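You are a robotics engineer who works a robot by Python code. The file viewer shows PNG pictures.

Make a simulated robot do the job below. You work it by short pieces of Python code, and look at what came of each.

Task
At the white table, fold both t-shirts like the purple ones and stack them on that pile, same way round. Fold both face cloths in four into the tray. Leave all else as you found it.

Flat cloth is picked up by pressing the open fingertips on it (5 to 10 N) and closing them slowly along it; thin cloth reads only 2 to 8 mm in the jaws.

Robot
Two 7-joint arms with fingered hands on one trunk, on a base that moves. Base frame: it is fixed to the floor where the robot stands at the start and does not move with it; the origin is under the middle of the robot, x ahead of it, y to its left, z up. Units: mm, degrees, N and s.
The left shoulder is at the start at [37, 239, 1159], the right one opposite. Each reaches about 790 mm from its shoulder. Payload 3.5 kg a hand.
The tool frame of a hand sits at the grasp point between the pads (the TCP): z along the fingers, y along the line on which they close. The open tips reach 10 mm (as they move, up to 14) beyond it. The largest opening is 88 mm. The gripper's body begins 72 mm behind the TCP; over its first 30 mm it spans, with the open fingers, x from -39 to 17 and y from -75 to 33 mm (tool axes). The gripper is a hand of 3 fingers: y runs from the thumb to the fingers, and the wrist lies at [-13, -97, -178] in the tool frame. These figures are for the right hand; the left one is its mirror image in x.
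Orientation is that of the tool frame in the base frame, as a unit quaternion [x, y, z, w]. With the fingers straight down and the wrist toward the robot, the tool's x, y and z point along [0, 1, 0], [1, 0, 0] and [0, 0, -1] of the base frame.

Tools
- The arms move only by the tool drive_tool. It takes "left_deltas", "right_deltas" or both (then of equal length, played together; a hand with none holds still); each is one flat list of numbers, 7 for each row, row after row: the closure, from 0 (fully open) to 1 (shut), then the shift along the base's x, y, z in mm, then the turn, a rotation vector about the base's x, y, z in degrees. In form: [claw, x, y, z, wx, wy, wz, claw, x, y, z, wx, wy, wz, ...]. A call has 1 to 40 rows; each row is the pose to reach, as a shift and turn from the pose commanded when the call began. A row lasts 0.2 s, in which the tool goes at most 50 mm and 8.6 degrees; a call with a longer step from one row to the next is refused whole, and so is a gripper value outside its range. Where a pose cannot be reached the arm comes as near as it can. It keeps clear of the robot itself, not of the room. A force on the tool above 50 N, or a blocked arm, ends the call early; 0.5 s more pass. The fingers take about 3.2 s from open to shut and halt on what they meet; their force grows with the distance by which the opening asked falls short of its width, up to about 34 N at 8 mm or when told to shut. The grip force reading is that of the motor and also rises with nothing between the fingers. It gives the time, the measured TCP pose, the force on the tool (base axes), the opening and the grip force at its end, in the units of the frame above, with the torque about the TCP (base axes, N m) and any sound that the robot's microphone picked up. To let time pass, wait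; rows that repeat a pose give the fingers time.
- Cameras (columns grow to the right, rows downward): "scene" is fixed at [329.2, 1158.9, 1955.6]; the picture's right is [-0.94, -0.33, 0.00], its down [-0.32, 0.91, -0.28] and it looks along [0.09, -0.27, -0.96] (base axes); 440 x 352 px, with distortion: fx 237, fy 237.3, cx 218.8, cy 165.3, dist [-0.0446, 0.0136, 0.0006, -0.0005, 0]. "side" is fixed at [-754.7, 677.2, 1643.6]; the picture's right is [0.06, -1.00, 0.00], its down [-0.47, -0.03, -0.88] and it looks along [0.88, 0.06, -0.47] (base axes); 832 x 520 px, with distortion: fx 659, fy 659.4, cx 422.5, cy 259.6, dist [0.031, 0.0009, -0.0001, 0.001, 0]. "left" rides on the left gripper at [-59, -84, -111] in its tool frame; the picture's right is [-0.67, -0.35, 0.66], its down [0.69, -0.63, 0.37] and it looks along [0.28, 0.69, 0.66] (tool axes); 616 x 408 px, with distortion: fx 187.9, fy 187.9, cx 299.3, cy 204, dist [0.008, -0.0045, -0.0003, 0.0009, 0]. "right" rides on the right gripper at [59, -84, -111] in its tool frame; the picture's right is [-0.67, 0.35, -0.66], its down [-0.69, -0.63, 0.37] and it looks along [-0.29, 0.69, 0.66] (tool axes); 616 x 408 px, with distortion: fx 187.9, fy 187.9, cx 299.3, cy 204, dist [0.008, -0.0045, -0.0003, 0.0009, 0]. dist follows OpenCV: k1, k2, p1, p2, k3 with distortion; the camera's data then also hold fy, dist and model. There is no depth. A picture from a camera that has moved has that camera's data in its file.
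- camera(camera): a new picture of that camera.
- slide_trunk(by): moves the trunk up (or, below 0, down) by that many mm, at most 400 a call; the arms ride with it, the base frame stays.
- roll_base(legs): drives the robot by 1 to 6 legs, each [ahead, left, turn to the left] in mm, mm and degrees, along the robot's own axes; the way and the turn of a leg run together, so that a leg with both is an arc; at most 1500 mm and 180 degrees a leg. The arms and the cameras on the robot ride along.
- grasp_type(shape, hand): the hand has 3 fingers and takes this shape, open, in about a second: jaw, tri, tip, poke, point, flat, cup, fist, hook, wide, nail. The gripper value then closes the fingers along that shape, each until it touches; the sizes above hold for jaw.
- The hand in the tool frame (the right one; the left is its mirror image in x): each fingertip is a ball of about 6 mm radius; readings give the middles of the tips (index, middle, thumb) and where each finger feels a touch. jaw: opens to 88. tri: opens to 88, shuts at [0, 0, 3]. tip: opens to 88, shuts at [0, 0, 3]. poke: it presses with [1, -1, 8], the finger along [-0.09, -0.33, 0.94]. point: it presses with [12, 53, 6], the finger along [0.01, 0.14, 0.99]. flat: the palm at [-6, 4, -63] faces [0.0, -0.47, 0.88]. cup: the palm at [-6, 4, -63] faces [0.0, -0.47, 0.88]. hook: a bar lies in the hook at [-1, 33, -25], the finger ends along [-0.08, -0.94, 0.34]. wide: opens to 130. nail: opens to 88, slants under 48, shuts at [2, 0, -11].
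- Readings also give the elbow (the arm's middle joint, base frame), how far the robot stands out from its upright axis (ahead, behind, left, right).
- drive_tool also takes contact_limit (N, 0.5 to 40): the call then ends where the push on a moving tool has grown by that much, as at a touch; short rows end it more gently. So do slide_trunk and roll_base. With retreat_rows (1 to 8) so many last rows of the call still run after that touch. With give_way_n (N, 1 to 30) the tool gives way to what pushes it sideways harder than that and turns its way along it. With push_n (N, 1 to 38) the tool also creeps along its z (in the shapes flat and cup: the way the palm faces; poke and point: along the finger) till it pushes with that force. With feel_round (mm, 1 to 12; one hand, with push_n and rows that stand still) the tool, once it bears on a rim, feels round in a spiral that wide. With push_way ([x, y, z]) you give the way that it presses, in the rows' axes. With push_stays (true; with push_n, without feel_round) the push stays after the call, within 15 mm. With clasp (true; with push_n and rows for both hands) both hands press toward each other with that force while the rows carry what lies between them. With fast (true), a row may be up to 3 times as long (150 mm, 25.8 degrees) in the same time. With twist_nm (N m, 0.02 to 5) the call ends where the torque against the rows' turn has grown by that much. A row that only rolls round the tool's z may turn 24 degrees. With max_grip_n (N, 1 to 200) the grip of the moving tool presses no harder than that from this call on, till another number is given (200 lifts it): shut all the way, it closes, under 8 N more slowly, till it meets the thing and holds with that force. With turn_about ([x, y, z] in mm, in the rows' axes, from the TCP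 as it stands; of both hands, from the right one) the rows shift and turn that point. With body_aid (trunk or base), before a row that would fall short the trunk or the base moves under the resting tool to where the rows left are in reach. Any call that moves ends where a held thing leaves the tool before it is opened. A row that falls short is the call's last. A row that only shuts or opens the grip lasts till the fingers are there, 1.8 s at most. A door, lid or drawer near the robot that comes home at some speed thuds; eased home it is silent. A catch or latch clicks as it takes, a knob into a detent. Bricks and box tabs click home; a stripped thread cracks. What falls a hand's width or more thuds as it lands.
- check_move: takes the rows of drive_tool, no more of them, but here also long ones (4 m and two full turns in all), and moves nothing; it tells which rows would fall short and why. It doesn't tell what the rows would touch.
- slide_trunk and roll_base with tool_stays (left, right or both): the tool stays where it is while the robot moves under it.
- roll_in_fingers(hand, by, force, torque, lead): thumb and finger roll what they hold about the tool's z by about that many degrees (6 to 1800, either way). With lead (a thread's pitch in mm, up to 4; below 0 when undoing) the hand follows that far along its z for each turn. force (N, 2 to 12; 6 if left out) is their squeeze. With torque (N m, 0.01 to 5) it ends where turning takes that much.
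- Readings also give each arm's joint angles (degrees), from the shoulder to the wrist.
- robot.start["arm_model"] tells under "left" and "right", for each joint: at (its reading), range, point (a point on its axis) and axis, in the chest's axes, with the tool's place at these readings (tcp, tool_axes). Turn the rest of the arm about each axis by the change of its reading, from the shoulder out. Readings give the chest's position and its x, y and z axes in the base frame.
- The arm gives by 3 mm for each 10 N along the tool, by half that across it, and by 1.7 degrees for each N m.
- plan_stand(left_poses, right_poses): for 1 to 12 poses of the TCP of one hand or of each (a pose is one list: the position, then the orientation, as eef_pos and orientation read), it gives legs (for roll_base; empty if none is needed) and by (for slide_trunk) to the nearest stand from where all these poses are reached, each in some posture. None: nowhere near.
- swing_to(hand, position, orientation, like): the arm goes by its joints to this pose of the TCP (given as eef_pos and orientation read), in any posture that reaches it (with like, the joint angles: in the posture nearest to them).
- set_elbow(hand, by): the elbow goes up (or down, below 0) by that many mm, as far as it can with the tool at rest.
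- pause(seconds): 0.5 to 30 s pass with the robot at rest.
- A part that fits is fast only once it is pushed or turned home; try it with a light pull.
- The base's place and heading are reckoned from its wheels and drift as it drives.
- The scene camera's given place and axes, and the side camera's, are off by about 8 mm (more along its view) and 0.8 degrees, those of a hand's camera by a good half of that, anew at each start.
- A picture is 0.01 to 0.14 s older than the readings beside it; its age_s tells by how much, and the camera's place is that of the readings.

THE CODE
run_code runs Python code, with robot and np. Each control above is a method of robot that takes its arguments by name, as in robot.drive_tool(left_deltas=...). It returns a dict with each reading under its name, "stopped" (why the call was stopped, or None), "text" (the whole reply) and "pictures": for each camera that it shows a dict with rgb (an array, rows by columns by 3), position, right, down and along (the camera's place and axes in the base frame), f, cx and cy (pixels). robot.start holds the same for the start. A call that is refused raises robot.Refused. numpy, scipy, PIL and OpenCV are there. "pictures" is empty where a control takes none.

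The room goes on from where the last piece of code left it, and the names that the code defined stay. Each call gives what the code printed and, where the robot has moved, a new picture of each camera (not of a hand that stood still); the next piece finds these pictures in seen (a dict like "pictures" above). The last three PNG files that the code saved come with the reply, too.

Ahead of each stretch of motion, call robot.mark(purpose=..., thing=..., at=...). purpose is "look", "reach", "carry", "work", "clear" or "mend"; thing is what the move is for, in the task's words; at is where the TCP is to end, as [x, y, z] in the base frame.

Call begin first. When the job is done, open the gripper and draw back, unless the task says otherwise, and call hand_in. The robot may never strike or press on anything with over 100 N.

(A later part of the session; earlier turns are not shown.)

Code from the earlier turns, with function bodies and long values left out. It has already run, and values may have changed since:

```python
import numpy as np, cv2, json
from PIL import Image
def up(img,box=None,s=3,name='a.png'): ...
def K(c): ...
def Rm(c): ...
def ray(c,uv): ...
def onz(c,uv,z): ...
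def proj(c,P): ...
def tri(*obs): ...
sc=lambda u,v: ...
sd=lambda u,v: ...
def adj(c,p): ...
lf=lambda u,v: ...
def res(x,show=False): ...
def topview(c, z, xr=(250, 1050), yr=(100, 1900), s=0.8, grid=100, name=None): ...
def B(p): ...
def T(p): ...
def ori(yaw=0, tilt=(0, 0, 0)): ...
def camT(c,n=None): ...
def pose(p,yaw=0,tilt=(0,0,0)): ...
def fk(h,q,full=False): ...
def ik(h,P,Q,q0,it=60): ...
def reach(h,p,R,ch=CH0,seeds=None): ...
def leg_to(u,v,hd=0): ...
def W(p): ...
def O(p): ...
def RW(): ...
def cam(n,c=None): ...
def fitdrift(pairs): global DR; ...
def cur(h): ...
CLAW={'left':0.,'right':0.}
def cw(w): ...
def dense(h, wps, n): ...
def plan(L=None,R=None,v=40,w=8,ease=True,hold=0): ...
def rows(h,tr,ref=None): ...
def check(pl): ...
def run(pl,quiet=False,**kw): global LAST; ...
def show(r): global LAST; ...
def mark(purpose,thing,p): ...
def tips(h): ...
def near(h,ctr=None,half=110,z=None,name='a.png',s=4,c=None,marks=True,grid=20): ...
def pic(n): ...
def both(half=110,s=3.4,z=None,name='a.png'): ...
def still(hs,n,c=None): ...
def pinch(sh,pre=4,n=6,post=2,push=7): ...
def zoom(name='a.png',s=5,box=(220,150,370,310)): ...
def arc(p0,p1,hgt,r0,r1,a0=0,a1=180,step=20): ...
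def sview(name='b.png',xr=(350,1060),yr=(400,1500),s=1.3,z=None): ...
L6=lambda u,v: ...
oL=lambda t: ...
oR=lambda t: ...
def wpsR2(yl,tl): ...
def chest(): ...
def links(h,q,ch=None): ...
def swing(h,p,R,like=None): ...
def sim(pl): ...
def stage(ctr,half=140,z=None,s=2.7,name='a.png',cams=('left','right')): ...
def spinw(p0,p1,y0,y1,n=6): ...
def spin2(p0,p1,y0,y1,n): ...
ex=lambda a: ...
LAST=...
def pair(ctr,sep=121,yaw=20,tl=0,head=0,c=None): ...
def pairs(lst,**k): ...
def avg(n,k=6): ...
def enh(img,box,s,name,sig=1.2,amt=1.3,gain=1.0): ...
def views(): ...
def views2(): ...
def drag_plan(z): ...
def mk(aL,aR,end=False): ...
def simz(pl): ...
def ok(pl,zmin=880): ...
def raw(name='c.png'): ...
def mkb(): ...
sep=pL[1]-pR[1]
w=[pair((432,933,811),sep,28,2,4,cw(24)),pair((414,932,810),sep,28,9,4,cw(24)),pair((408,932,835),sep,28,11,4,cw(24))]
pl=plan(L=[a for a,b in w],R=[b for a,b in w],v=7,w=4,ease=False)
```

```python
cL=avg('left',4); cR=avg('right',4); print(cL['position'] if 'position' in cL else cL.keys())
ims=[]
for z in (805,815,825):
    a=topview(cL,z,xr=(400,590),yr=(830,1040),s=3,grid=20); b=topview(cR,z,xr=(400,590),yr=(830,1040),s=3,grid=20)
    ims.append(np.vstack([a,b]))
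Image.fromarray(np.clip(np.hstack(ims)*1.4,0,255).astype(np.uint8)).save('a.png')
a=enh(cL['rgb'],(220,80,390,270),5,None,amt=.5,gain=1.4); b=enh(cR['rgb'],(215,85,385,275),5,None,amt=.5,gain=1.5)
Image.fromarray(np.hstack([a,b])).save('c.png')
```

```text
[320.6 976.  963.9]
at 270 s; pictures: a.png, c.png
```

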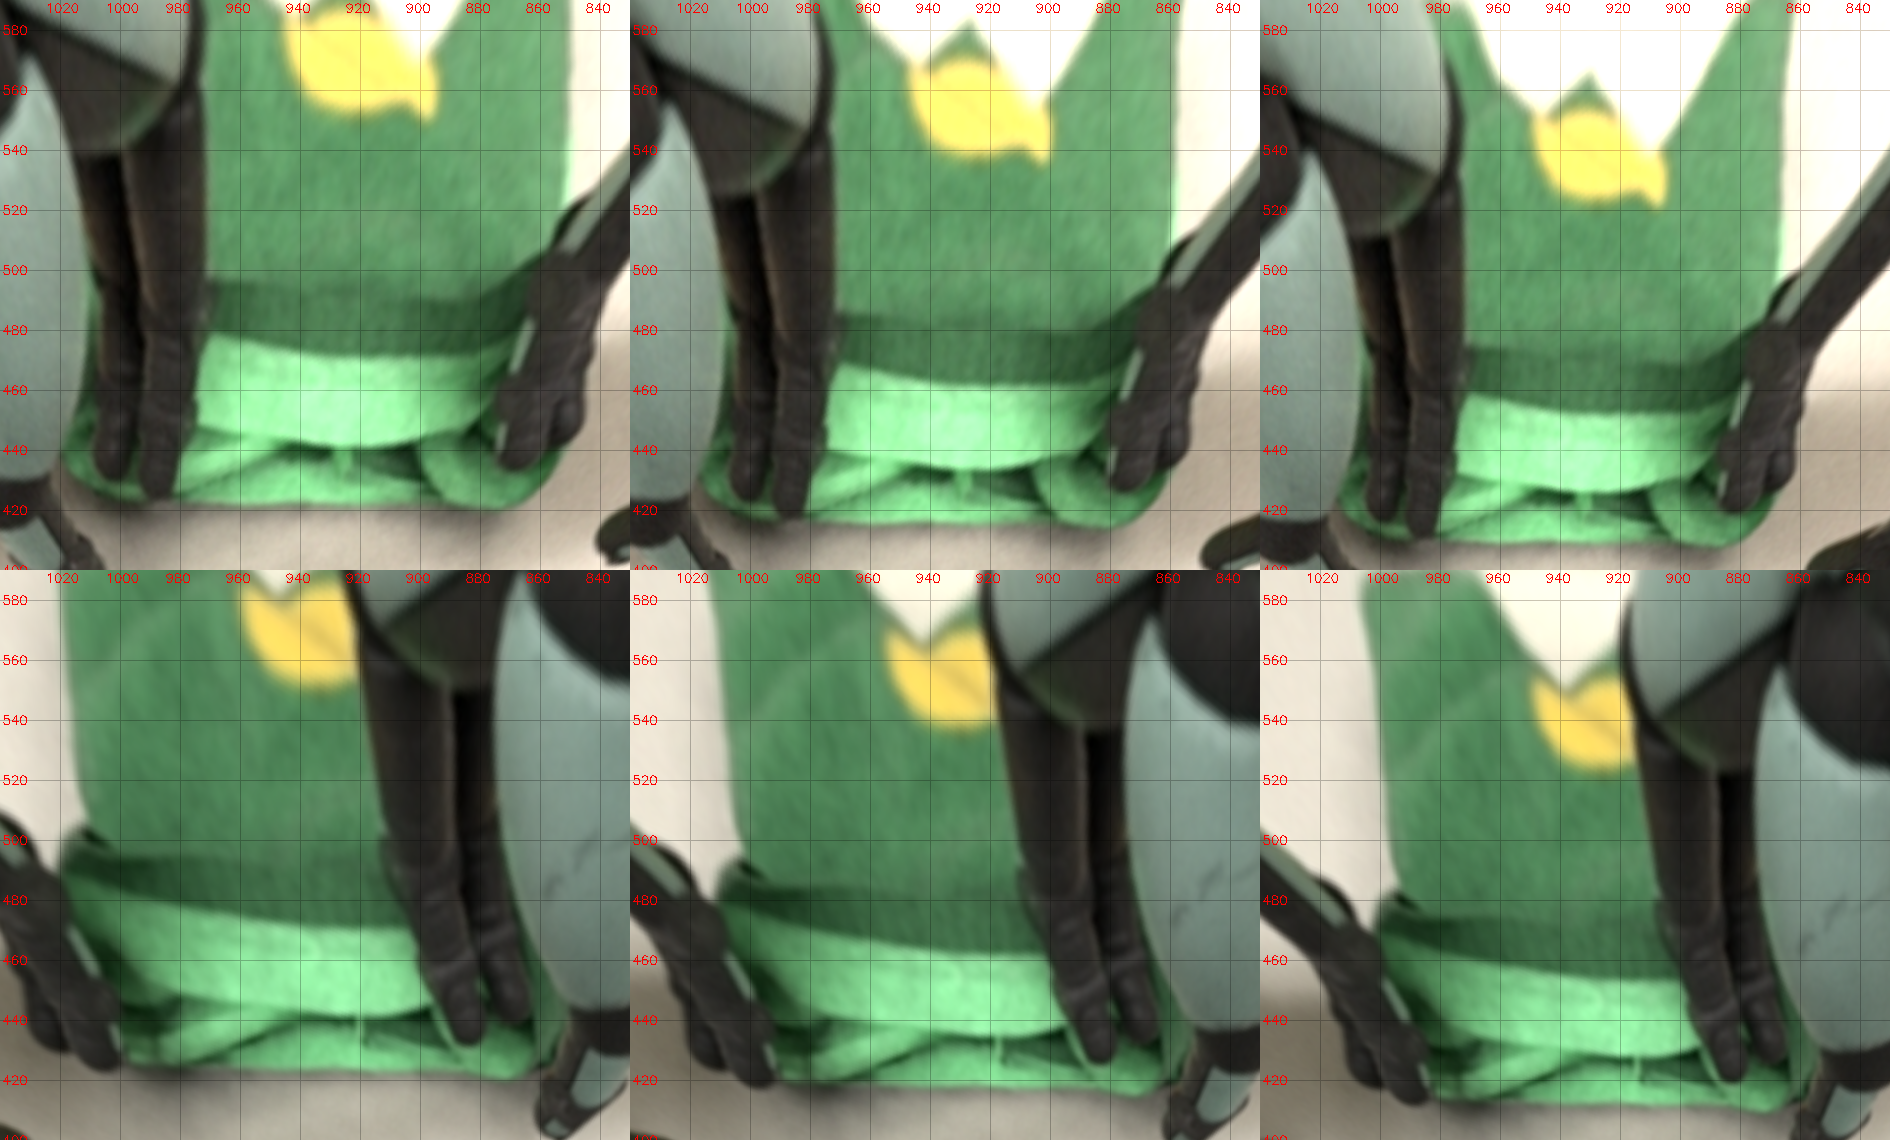

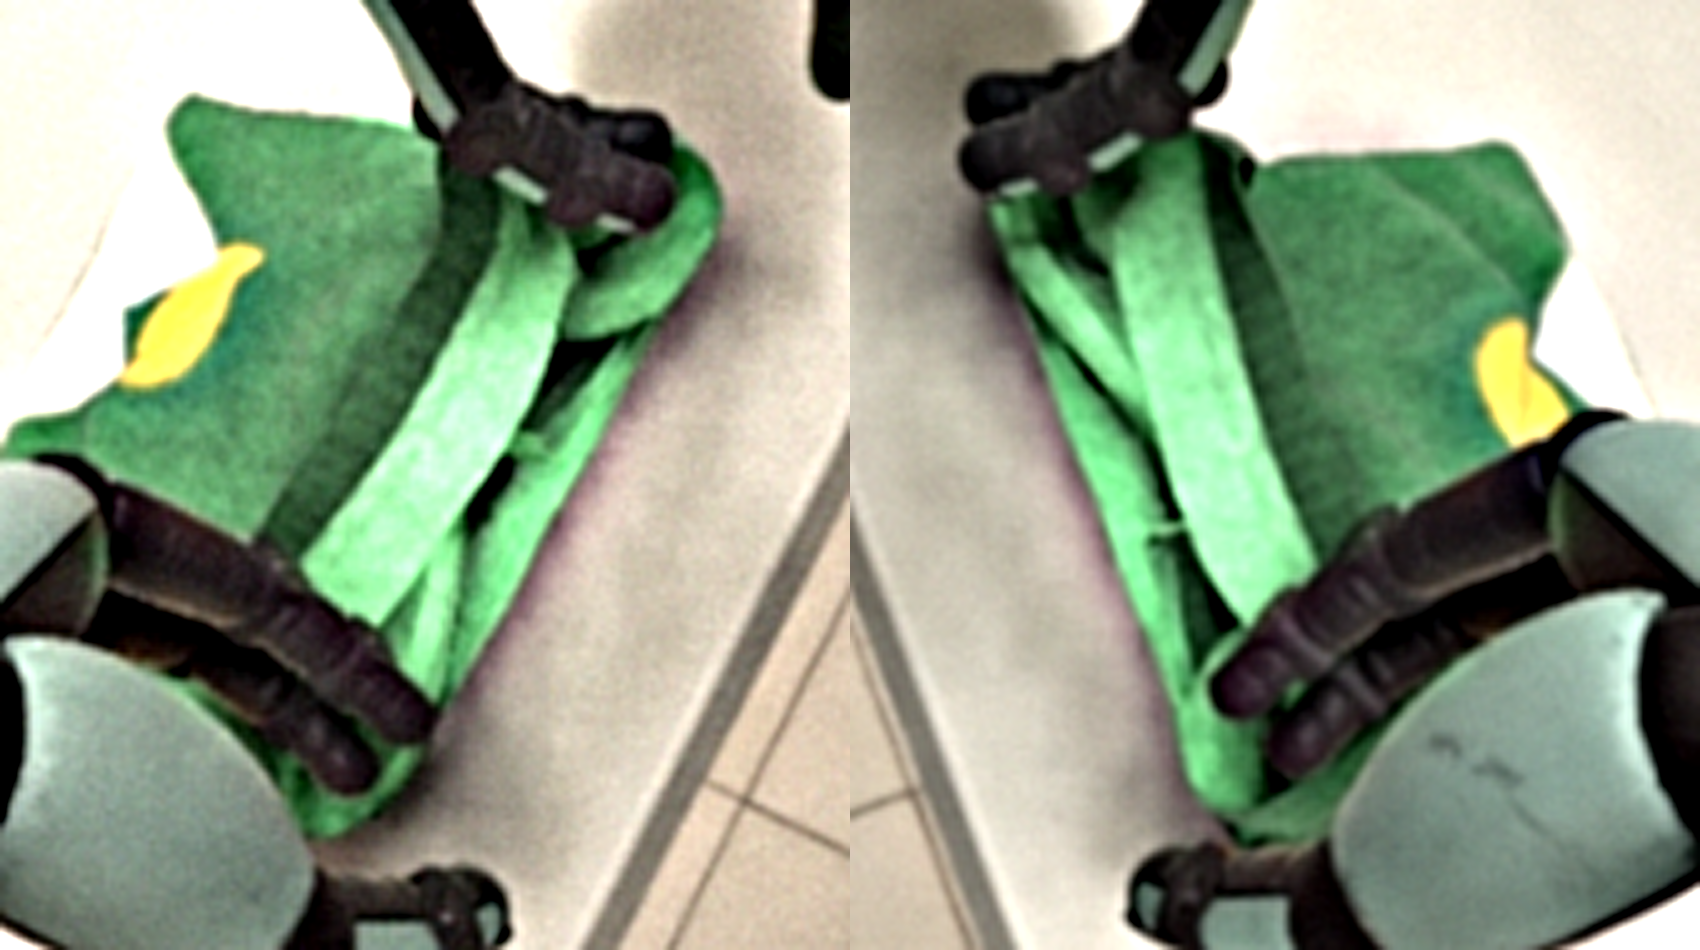

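```python
def fing(uf,zf,tl,wd=56,sp=118,vc=935):
    # TCP pair such that the fingertips' middles are at uf, zf
    R_=ori(-30,(0,tl,0)); off=R_.apply([0,wd/2+6,3])
    return pair((uf-off[0],vc,zf-off[2]),sp,30,tl,0,cw(wd))
w=[fing(460,850,11,40,126),fing(500,842,10,54),fing(503,819,10)]
pl=plan(L=[a for a,b in w],R=[b for a,b in w],v=16,w=5)
w2=[fing(470,817,12),fing(440,815,16),fing(412,808,20)]
g=ok(plan(L=[a for a,b in w+w2],R=[b for a,b in w+w2],v=16,w=5),900)
if g:
    mark('mend','green t-shirt',w[-1][0][0]); run(pl); print(tips('left'),tips('right'))
    raw(); stage((490,935),half=110,z=818,s=4)
```

```text
13 rows in reach
{'left': (990, 0, 137, [76.0, 55.0, -62.0, 134.0, 93.0, -94.0, 96.0]), 'right': (1194, 0, 135, [128.0, 53.0, -120.0, 134.0, 77.0, -42.0, 100.0])}
t 272.1 stopped None
left uvz [475.  994.4 826.6] yaw -31 zdir [-0.18, 0.0, -0.98] w 54.1 gf 0.0 F [-0.5, 0.2, 2.0] elb [ 371.6 1334.1  993. ] q [77, 53, -60, 123, 87, -91, 84]
right uvz [475.4 876.4 827.1] yaw 30 zdir [-0.18, -0.0, -0.98] w 57.3 gf 0.1 F [0.9, 1.7, -1.6] elb [ 370.6  598.5 1197. ] q [128, 53, -120, 123, 75, -40, 92]
base uv [ 10.1 939.1] head -0.6 chest [  63.7  938.7 1053.8] [-138.0, 317.0]
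  | left joints allow a turn about the tool's z of: [120.0, -90.0] | right joints allow a turn about the tool's z of: [90.0, -10.0] | stops so far: 1
[[ 500.4  972.9  818.7]
 [ 508.1  985.3  816.9]
 [ 445.7 1011.7  830.2]] [[501.9 897.5 818.3]
 [508.  885.8 818. ]
 [445.1 859.3 829.9]]
at 272 s; pictures: scene, right, left, side, c.png, a.png
```

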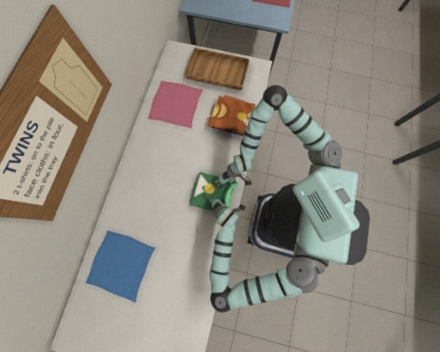

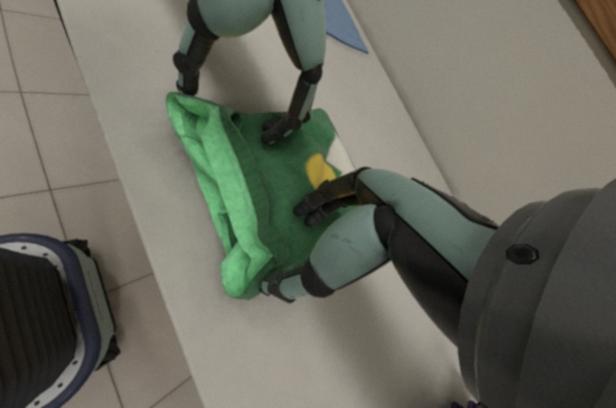

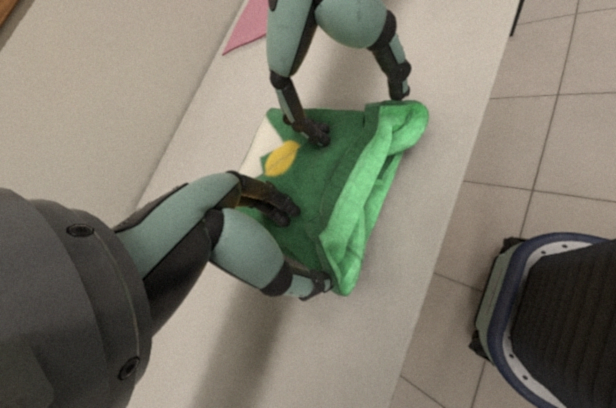

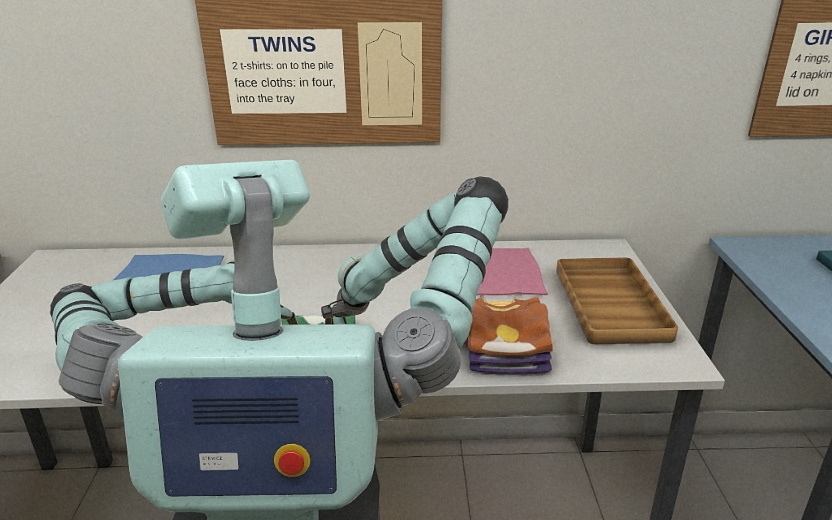

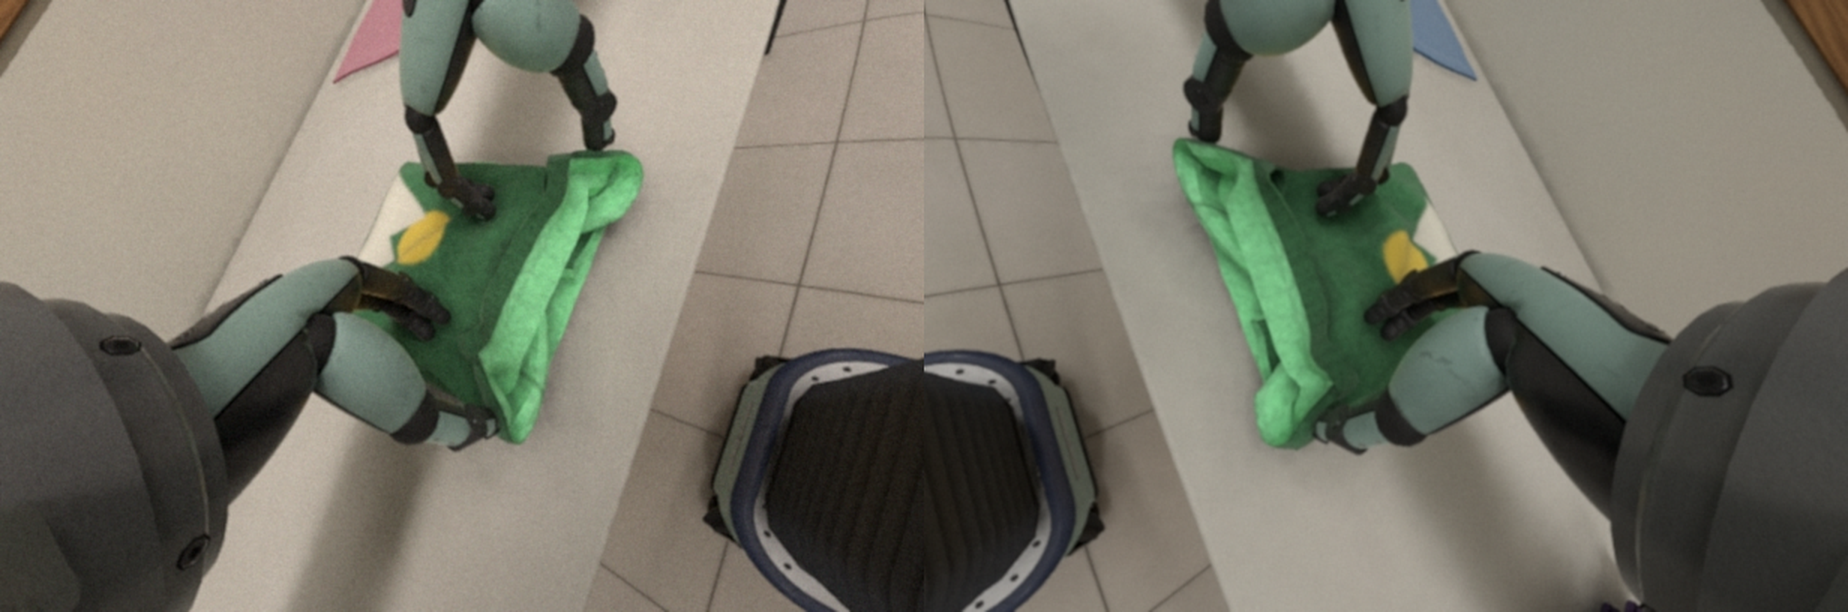

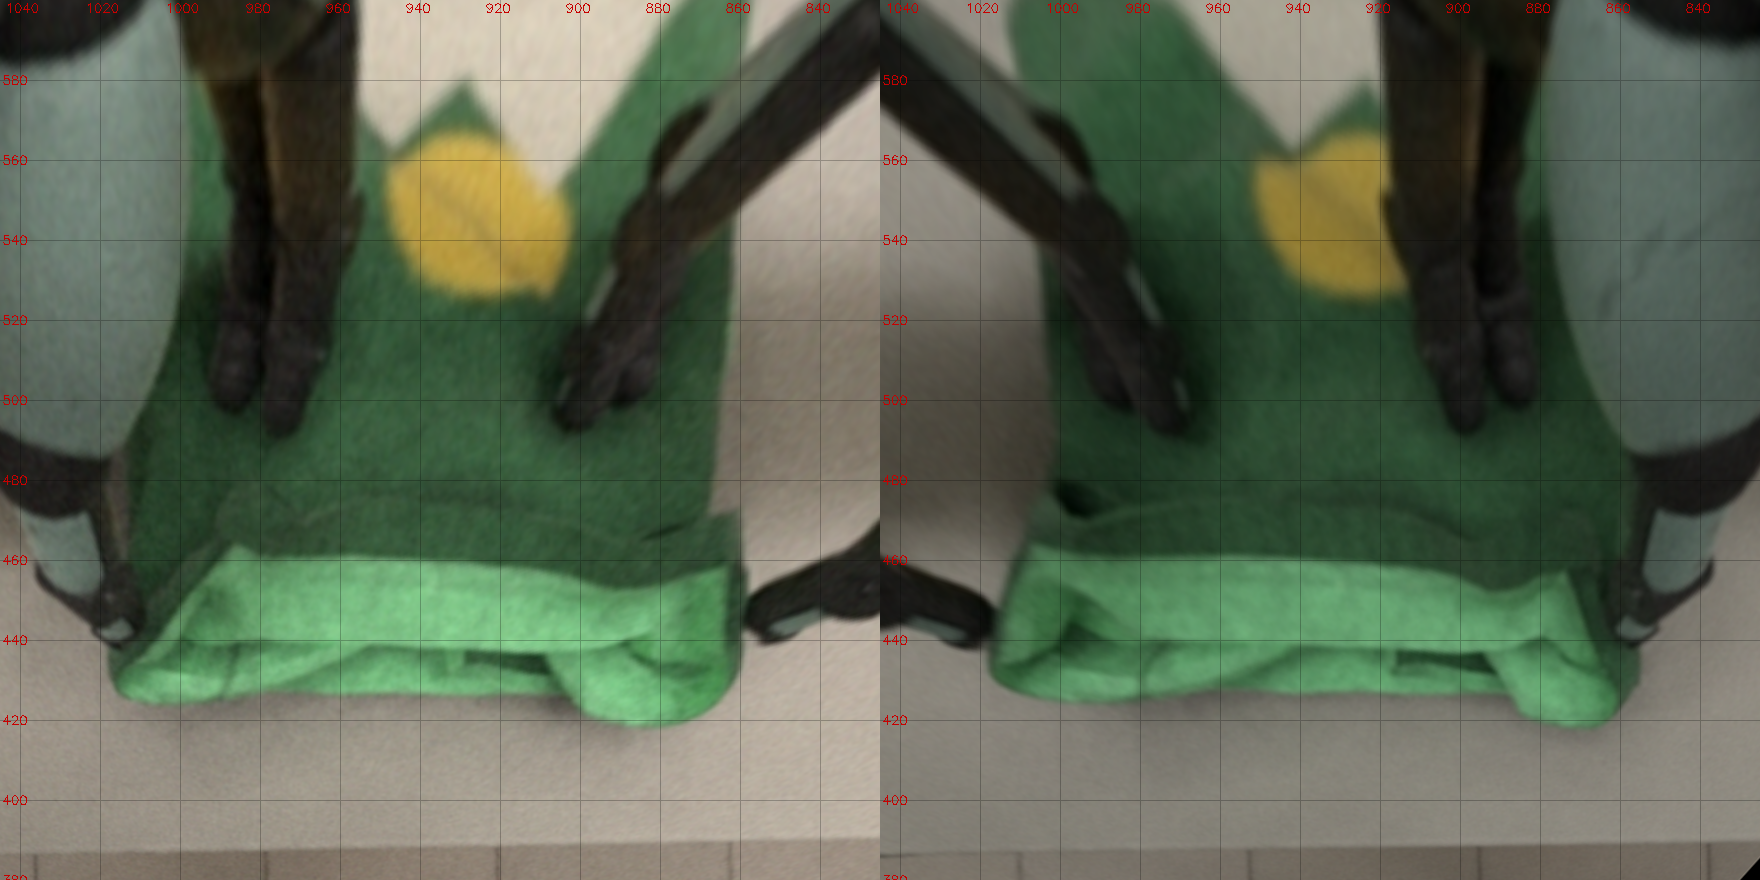

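```python
w2=[fing(485,815,11,56,124,932),fing(465,815,12,56,126,931),fing(440,815,16,56,126,931),fing(415,811,20,56,126,931)]
pl=plan(L=[a for a,b in w2],R=[b for a,b in w2],v=9,w=4)
if ok(pl,900):
    mark('mend','green t-shirt',w2[-1][0][0]); run(pl); print(tips('left'),tips('right'))
    raw(); stage((470,935),half=110,z=812,s=4); sview(xr=(350,750),yr=(750,1150),s=2.6,z=810)
```

```text
11 rows in reach
{'left': (990, 0, 135, [77.0, 55.0, -62.0, 135.0, 94.0, -94.0, 97.0]), 'right': (1193, 0, 134, [130.0, 55.0, -121.0, 134.0, 78.0, -41.0, 97.0])}
t 274.8 stopped None
left uvz [387.9 994.4 824.5] yaw -32 zdir [-0.34, -0.0, -0.94] w 54.1 gf 0.0 F [1.5, 2.5, 2.1] elb [ 368.3 1340.5 1001. ] q [78, 55, -63, 135, 94, -94, 97]
right uvz [387.9 867.6 823.3] yaw 31 zdir [-0.33, -0.0, -0.94] w 57.5 gf 0.0 F [2.5, 2.8, -2.2] elb [ 363.1  585.3 1201. ] q [129, 56, -120, 136, 78, -43, 99]
base uv [ 10.1 939.1] head -0.6 chest [  62.9  938.6 1053.9] [-138.0, 317.0]
  | left joints allow a turn about the tool's z of: [110.0, -110.0] | right joints allow a turn about the tool's z of: [110.0, -20.0] | stops so far: 1
[[ 411.8  973.   812.8]
 [ 419.   985.4  809.6]
 [ 359.5 1011.8  833.4]] [[412.7 888.6 810.3]
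 [418.6 876.9 809.1]
 [358.3 850.6 830.9]]
at 275 s; pictures: scene, right, left, side, c.png, a.png, b.png
```

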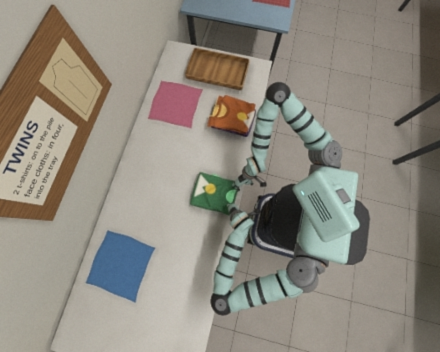

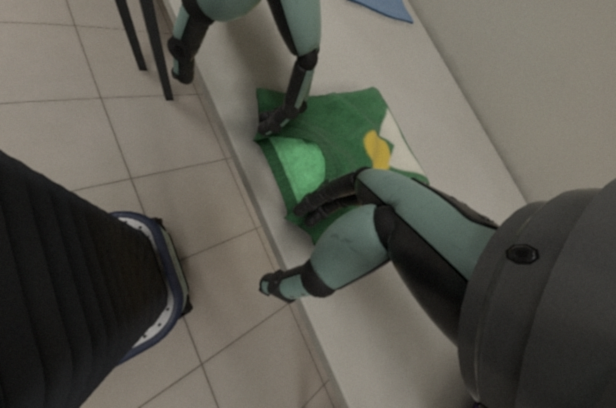

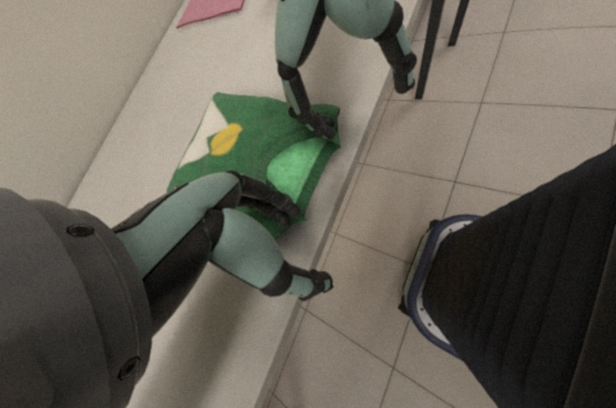

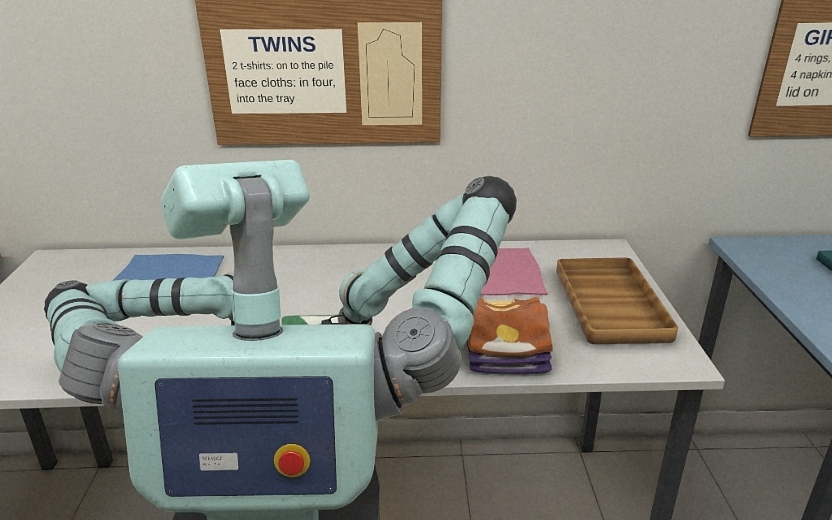

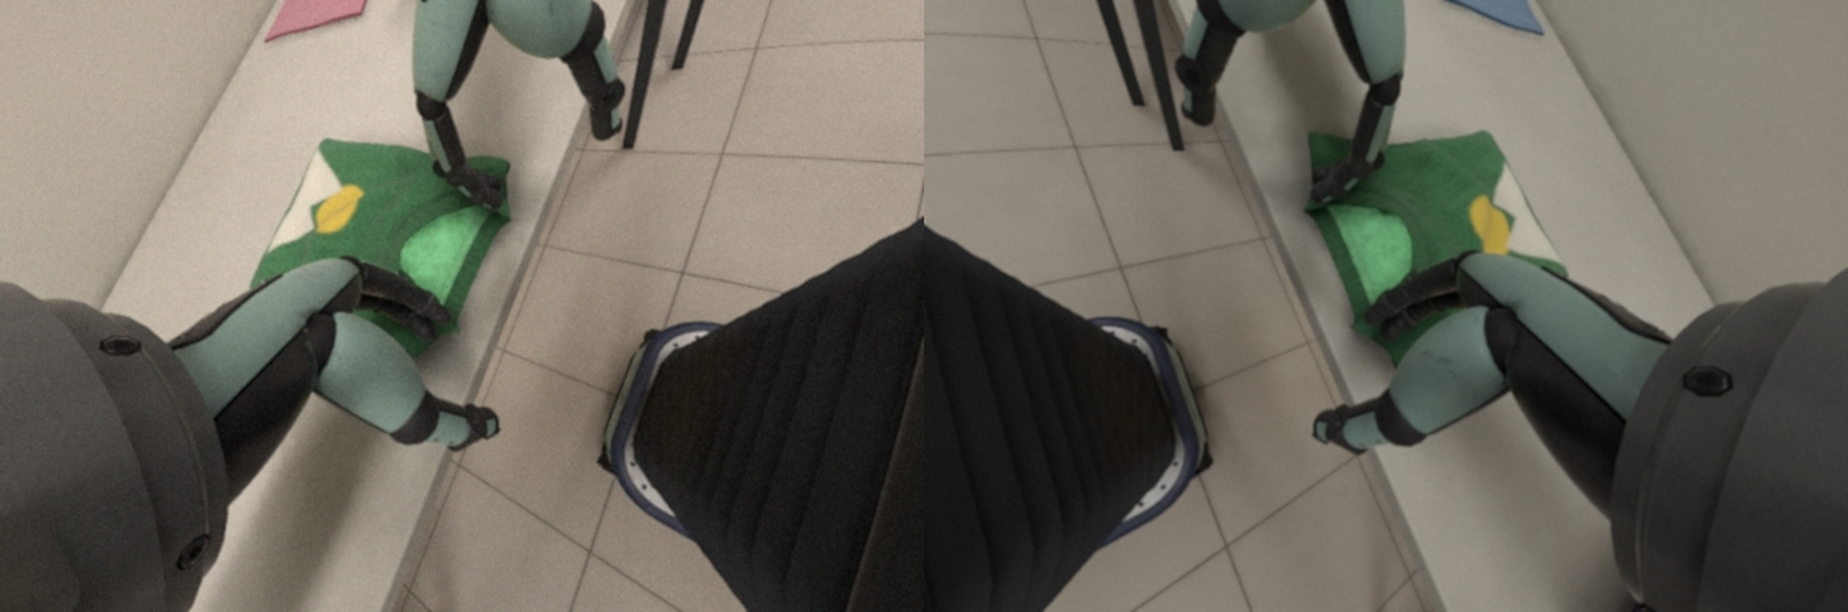

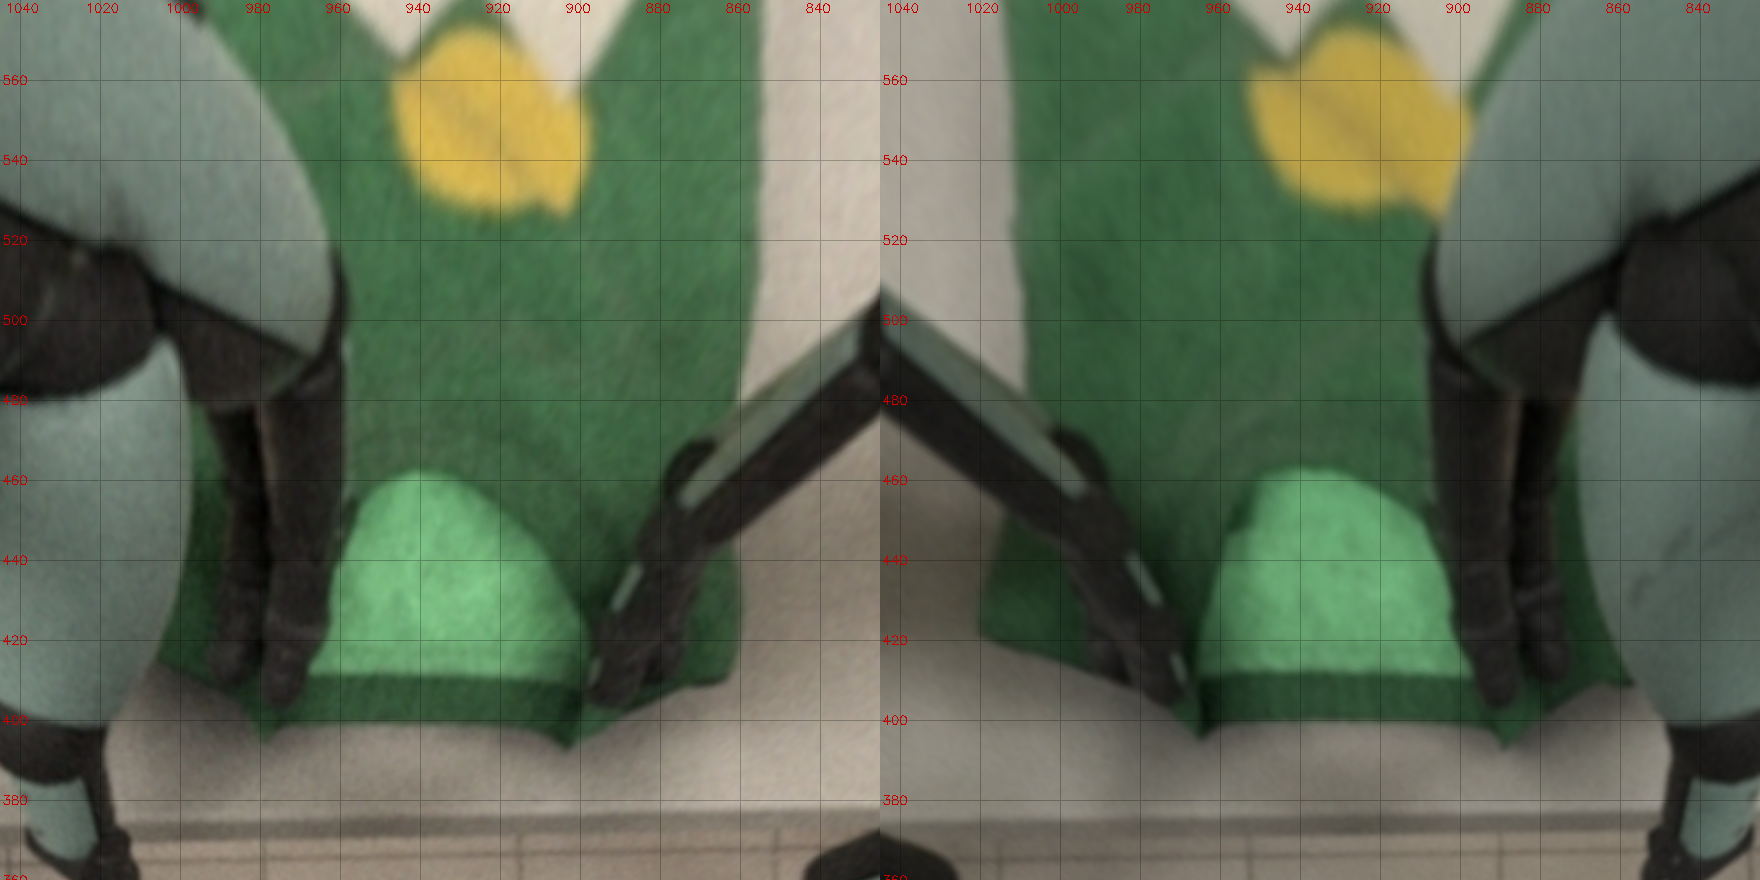

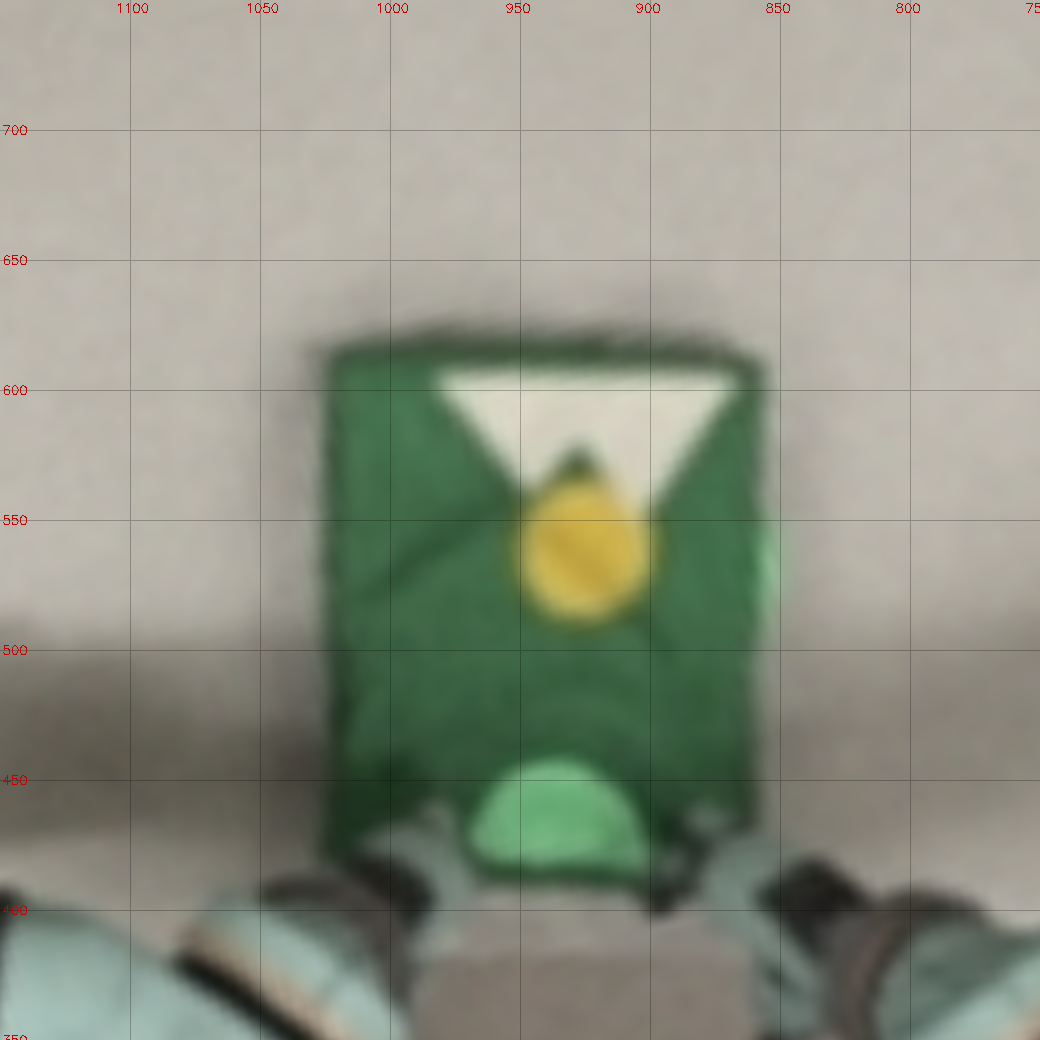

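```python
def spinpl(h,y0,y1,p0,p1,e=-3.5,pre=True):
    wp=[]
    if pre:
        p,R=cur(h); wp=[(p+[5,0,35],R,None),((470,(p[1]+p0[1])/2,875),ori(y0/2+(30 if h=='right' else -30)/2),None),((p0[0],p0[1],850),ori(y0)*ex(e),None),(p0,ori(y0)*ex(e),None)]
    n=8
    wp+=[(np.array(p0)+(np.array(p1,float)-p0)*i/n,ori(y0+(y1-y0)*i/n)*ex(e),None) for i in range(1,n+1)]
    return wp
for h,y0,y1,p1 in [('left',30,-160,(545,1020,780)),('left',20,-170,(545,1020,780)),('left',40,-150,(545,1000,780)),('left',30,-160,(545,1060,780))]:
    pl=plan(**{'L' if h=='left' else 'R':spinpl(h,y0,y1,(512,941,780),p1)},v=30,w=8)
    # park the other hand
    n=len(pl[h]); o='right'; p,R=cur(o); tgt=np.array([470,650,930.])
    pl[o]=[(p+(tgt-p)*min(1,(i+1)/8),R,CLAW[o]) for i in range(n)]
    print(h,y0,y1,p1); ok(pl)
for h,y0,y1,p1 in [('right',-30,160,(545,860,780)),('right',-20,170,(545,860,780)),('right',-40,150,(545,880,780))]:
    pl=plan(R=spinpl(h,y0,y1,(512,941,780),p1),v=30,w=8)
    n=len(pl[h]); o='left'; p,R=cur(o); tgt=np.array([470,1220,900.])
    pl[o]=[(p+(tgt-p)*min(1,(i+1)/8),R,CLAW[o]) for i in range(n)]
    print(h,y0,y1,p1); ok(pl)
```

```text
left 30 -160 (545, 1020, 780)
37 rows in reach
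{'left': (1011, 0, 136, [115.0, 24.0, -137.0, 53.0, -36.0, 102.0, 6.0]), 'right': (1192, 0, 135, [142.0, 95.0, -129.0, 116.0, 133.0, -63.0, 24.0])}
left 20 -170 (545, 1020, 780)
36 rows in reach
{'left': (972, 1, 136, [85.0, 25.0, -57.0, 50.0, 162.0, -149.0, -63.0]), 'right': (1192, 0, 135, [142.0, 95.0, -129.0, 116.0, 133.0, -63.0, 24.0])}
left 40 -150 (545, 1000, 780)
38 rows in reach
{'left': (1011, 0, 136, [111.0, 29.0, -122.0, 56.0, -44.0, 95.0, 24.0]), 'right': (1192, 0, 135, [142.0, 95.0, -129.0, 116.0, 133.0, -63.0, 24.0])}
left 30 -160 (545, 1060, 780)
37 rows in reach
{'left': (1011, 0, 136, [115.0, 29.0, -137.0, 57.0, -39.0, 101.0, 4.0]), 'right': (1192, 0, 135, [142.0, 95.0, -129.0, 116.0, 133.0, -63.0, 24.0])}
right -30 160 (545, 860, 780)
37 rows in reach
{'right': (1080, 0, 135, [111.0, 25.0, -125.0, 50.0, -49.0, 106.0, 10.0]), 'left': (1011, 0, 135, [64.0, 94.0, -43.0, 117.0, 125.0, -80.0, 38.0])}
right -20 170 (545, 860, 780)
36 rows in reach
{'right': (1076, 0, 135, [112.0, 20.0, -128.0, 46.0, -53.0, 113.0, -2.0]), 'left': (1011, 0, 135, [64.0, 94.0, -43.0, 117.0, 125.0, -80.0, 38.0])}
right -40 150 (545, 880, 780)
38 rows in reach
{'right': (1081, 0, 136, [111.0, 26.0, -122.0, 53.0, -44.0, 97.0, 23.0]), 'left': (1011, 0, 135, [64.0, 94.0, -43.0, 117.0, 125.0, -80.0, 38.0])}
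at 275 s; pictures: scene, side
```

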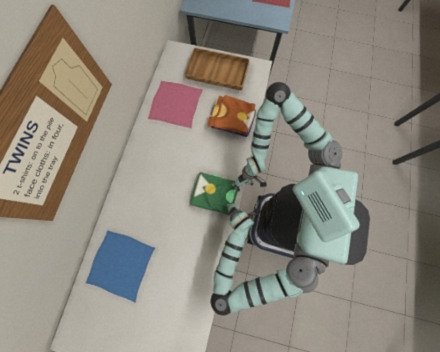

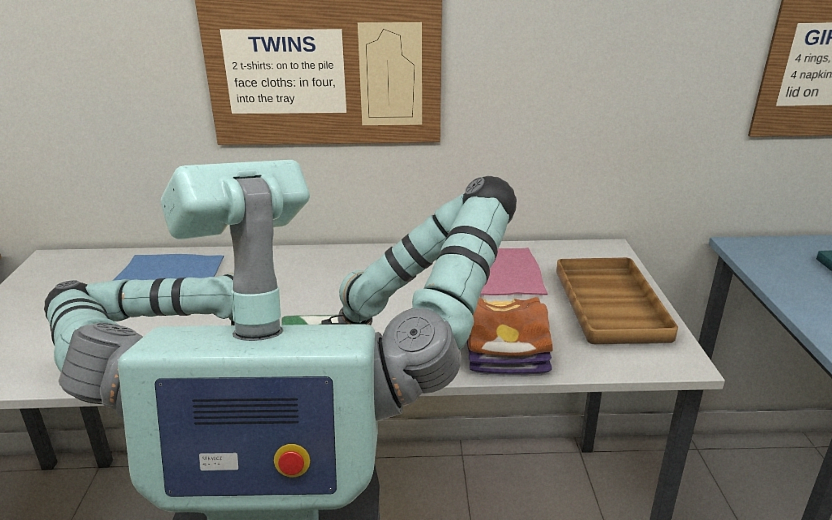

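```python
def qtraj(h,tr,q0=None):
    ch=chest(); q=np.array(LAST[h+'_joint angles'] if q0 is None else q0,float); out=[]
    for p,R,c in tr:
        q,e=reach(h,p,R,ch,[q]); out.append(np.r_[q,e,links(h,q,ch)[0][3][2]])
    return np.array(out)
np.set_printoptions(linewidth=200,suppress=True)
pl=plan(R=spinpl('right',-30,160,(512,941,780),(545,860,780)),v=30,w=8)
print(qtraj('right',pl['right'])[::2].round().astype(int))
print(qtraj('right',pl['right'],[80,54,-64,136,87,-101,110])[::2].round().astype(int))
print([j['range'] for j in robot.start['arm_model']['right']['joints']] if 'joints' in robot.start['arm_model']['right'] else robot.start['arm_model']['right'])
```

```text
[[ 132   56 -120  135   82  -42   95    0 1211]
 [ 138   55 -120  135   83  -48  109    0 1238]
 [ 141   45 -120  130   81  -59  131    0 1250]
 [ 143   34 -121  122   89  -68  147    0 1254]
 [ 143   23 -122  109  103  -73  155    0 1240]
 [ 140   15 -125  102  106  -75  163    0 1211]
 [ 135   13 -127  102   97  -72  165    0 1183]
 [ 133   19 -128  109   79  -66  158    0 1186]
 [ 131   26 -129  113   62  -59  149    0 1185]
 [ 129   33 -130  115   46  -48  137    0 1182]
 [ 127   38 -131  113   31  -33  124    0 1178]
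 [ 125   42 -131  109   17  -16  112    0 1172]
 [ 123   45 -130  103    3    3  101    0 1162]
 [ 119   45 -127   96   -8   22   88    0 1146]
 [ 116   44 -124   87  -17   41   74    0 1130]
 [ 114   40 -122   77  -25   60   59    0 1116]
 [ 112   35 -122   67  -33   78   42    0 1102]
 [ 111   29 -123   57  -42   94   24    0 1089]
 [ 111   25 -125   50  -49  106   10    0 1080]]
[[  79   57  -61  135   97  -94   95    0 1008]
 [  87   56  -63  136   98 -100  109    0 1038]
 [  95   49  -70  131   93 -110  129    0 1058]
 [ 102   41  -78  122   96 -120  149    0 1078]
 [ 108   32  -84  109  102 -124  165    0 1089]
 [ 119   25 -103  103  102 -107  170    0 1131]
 [ 117   22 -109  103   93  -98  167    0 1117]
 [ 114   30 -107  109   79  -91  153    0 1110]
 [ 111   37 -107  114   65  -79  136    0 1105]
 [ 110   43 -107  115   55  -64  117    0 1104]
 [ 110   48 -109  114   49  -45   96    0 1111]
 [ 114   49 -116  110   49  -23   74    0 1130]
 [ 124   43 -133  103   50    4   55    0 1169]
 [ 129   35 -144   95   37   28   49    0 1181]
 [ 127   33 -145   86   18   45   47    0 1168]
 [ 124   30 -145   76    5   62   38    0 1152]
 [ 121   26 -144   66   -8   78   27    0 1132]
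 [ 119   22 -144   56  -20   94   13    0 1112]
 [ 117   18 -145   50  -29  104    2    0 1098]]
{'at': [114.5, 22.37, -100.1, 97.42, -137.68, 82.14, -95.11], 'range': [[-66.0, 170.0], [-23.0, 147.0], [-147.0, 147.0], [2.0, 144.0], [-164.0, 164.0], [-164.0, 164.0], [-172.0, 172.0]], 'point': [[37.6, -175.3, 0.6], [55.7, -234.4, 27.5], [137.5, -231.2, 65.7], [332.8, -197.8, 143.2], [362.6, -112.1, 112.0], [369.6, 60.8, 23.4], [408.2, 60.9, -15.8]], 'axis': [[-0.0003, -0.9559, 0.2937], [0.4164, -0.2671, -0.869], [0.9054, 0.0351, 0.4231], [-0.3955, 0.4319, 0.8106], [0.036, 0.8892, -0.4562], [-0.2638, 0.0801, -0.9612], [0.7015, 0.0026, -0.7127]], 'slides': [False, False, False, False, False, False, False], 'tcp': [489.0, 74.0, -140.2], 'tool_axes': [[-0.0004, 1.0, 0.0032], [0.9913, 0.0, 0.1313], [0.1313, 0.0032, -0.9913]]}
at 275 s; pictures: none, as the robot has not moved
```

```python
pL,RL=cur('left'); pR,RR=cur('right')
pl=plan(L=[(pL+[2,2,28],RL,None),((440,1070,880),ori(-32,(0,12,0)),None),((480,1170,880),ori(-30,(0,4,0)),cw(42))],
        R=[(pR+[2,0,28],RR,None),((460,900,875),ori(8,(0,8,0)),cw(70)),((511,940,840),ori(-22)*ex(-3.5),0)],v=30,w=8)
if ok(pl,900):
    mark('reach','green t-shirt',(511,940,780)); run(pl,quiet=True)
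    r=robot.grasp_type(shape='wide',hand='right'); CLAW['right']=0; show(r); print(tips('right'))
    near('right',half=140,z=812,s=3.4,c=pic('right')); sview(xr=(350,750),yr=(750,1150),s=2.6,z=810)
```

```text
10 rows in reach
{'left': (1010, 0, 136, [58.0, 90.0, -39.0, 130.0, 97.0, -68.0, 51.0]), 'right': (1211, 0, 136, [142.0, 19.0, -124.0, 107.0, 100.0, -71.0, 158.0])}
t 278.2 stopped None
left uvz [ 479.9 1170.6  879.3] yaw -30 zdir [-0.07, 0.0, -1.0] w 42.2 gf 0.2 F [0.6, -0.3, 2.5] elb [ 234.3 1454.4 1068. ] q [59, 90, -39, 131, 97, -69, 52]
right uvz [510.7 941.3 840.1] yaw -22 zdir [0.06, -0.02, -1.0] w 127.3 gf 0.0 F [-0.9, 1.3, 0.4] elb [ 360.8  786.8 1234. ] q [143, 19, -125, 108, 100, -70, 158]
base uv [ 10.1 939.1] head -0.6 chest [  63.1  940.1 1053.1] [-138.0, 317.0]
  | stops so far: 1
[[577.7 919.3 856.1]
 [571.5 906.6 854.1]
 [444.7 965.6 848. ]]
at 278 s; pictures: scene, right, left, side, a.png, b.png
```

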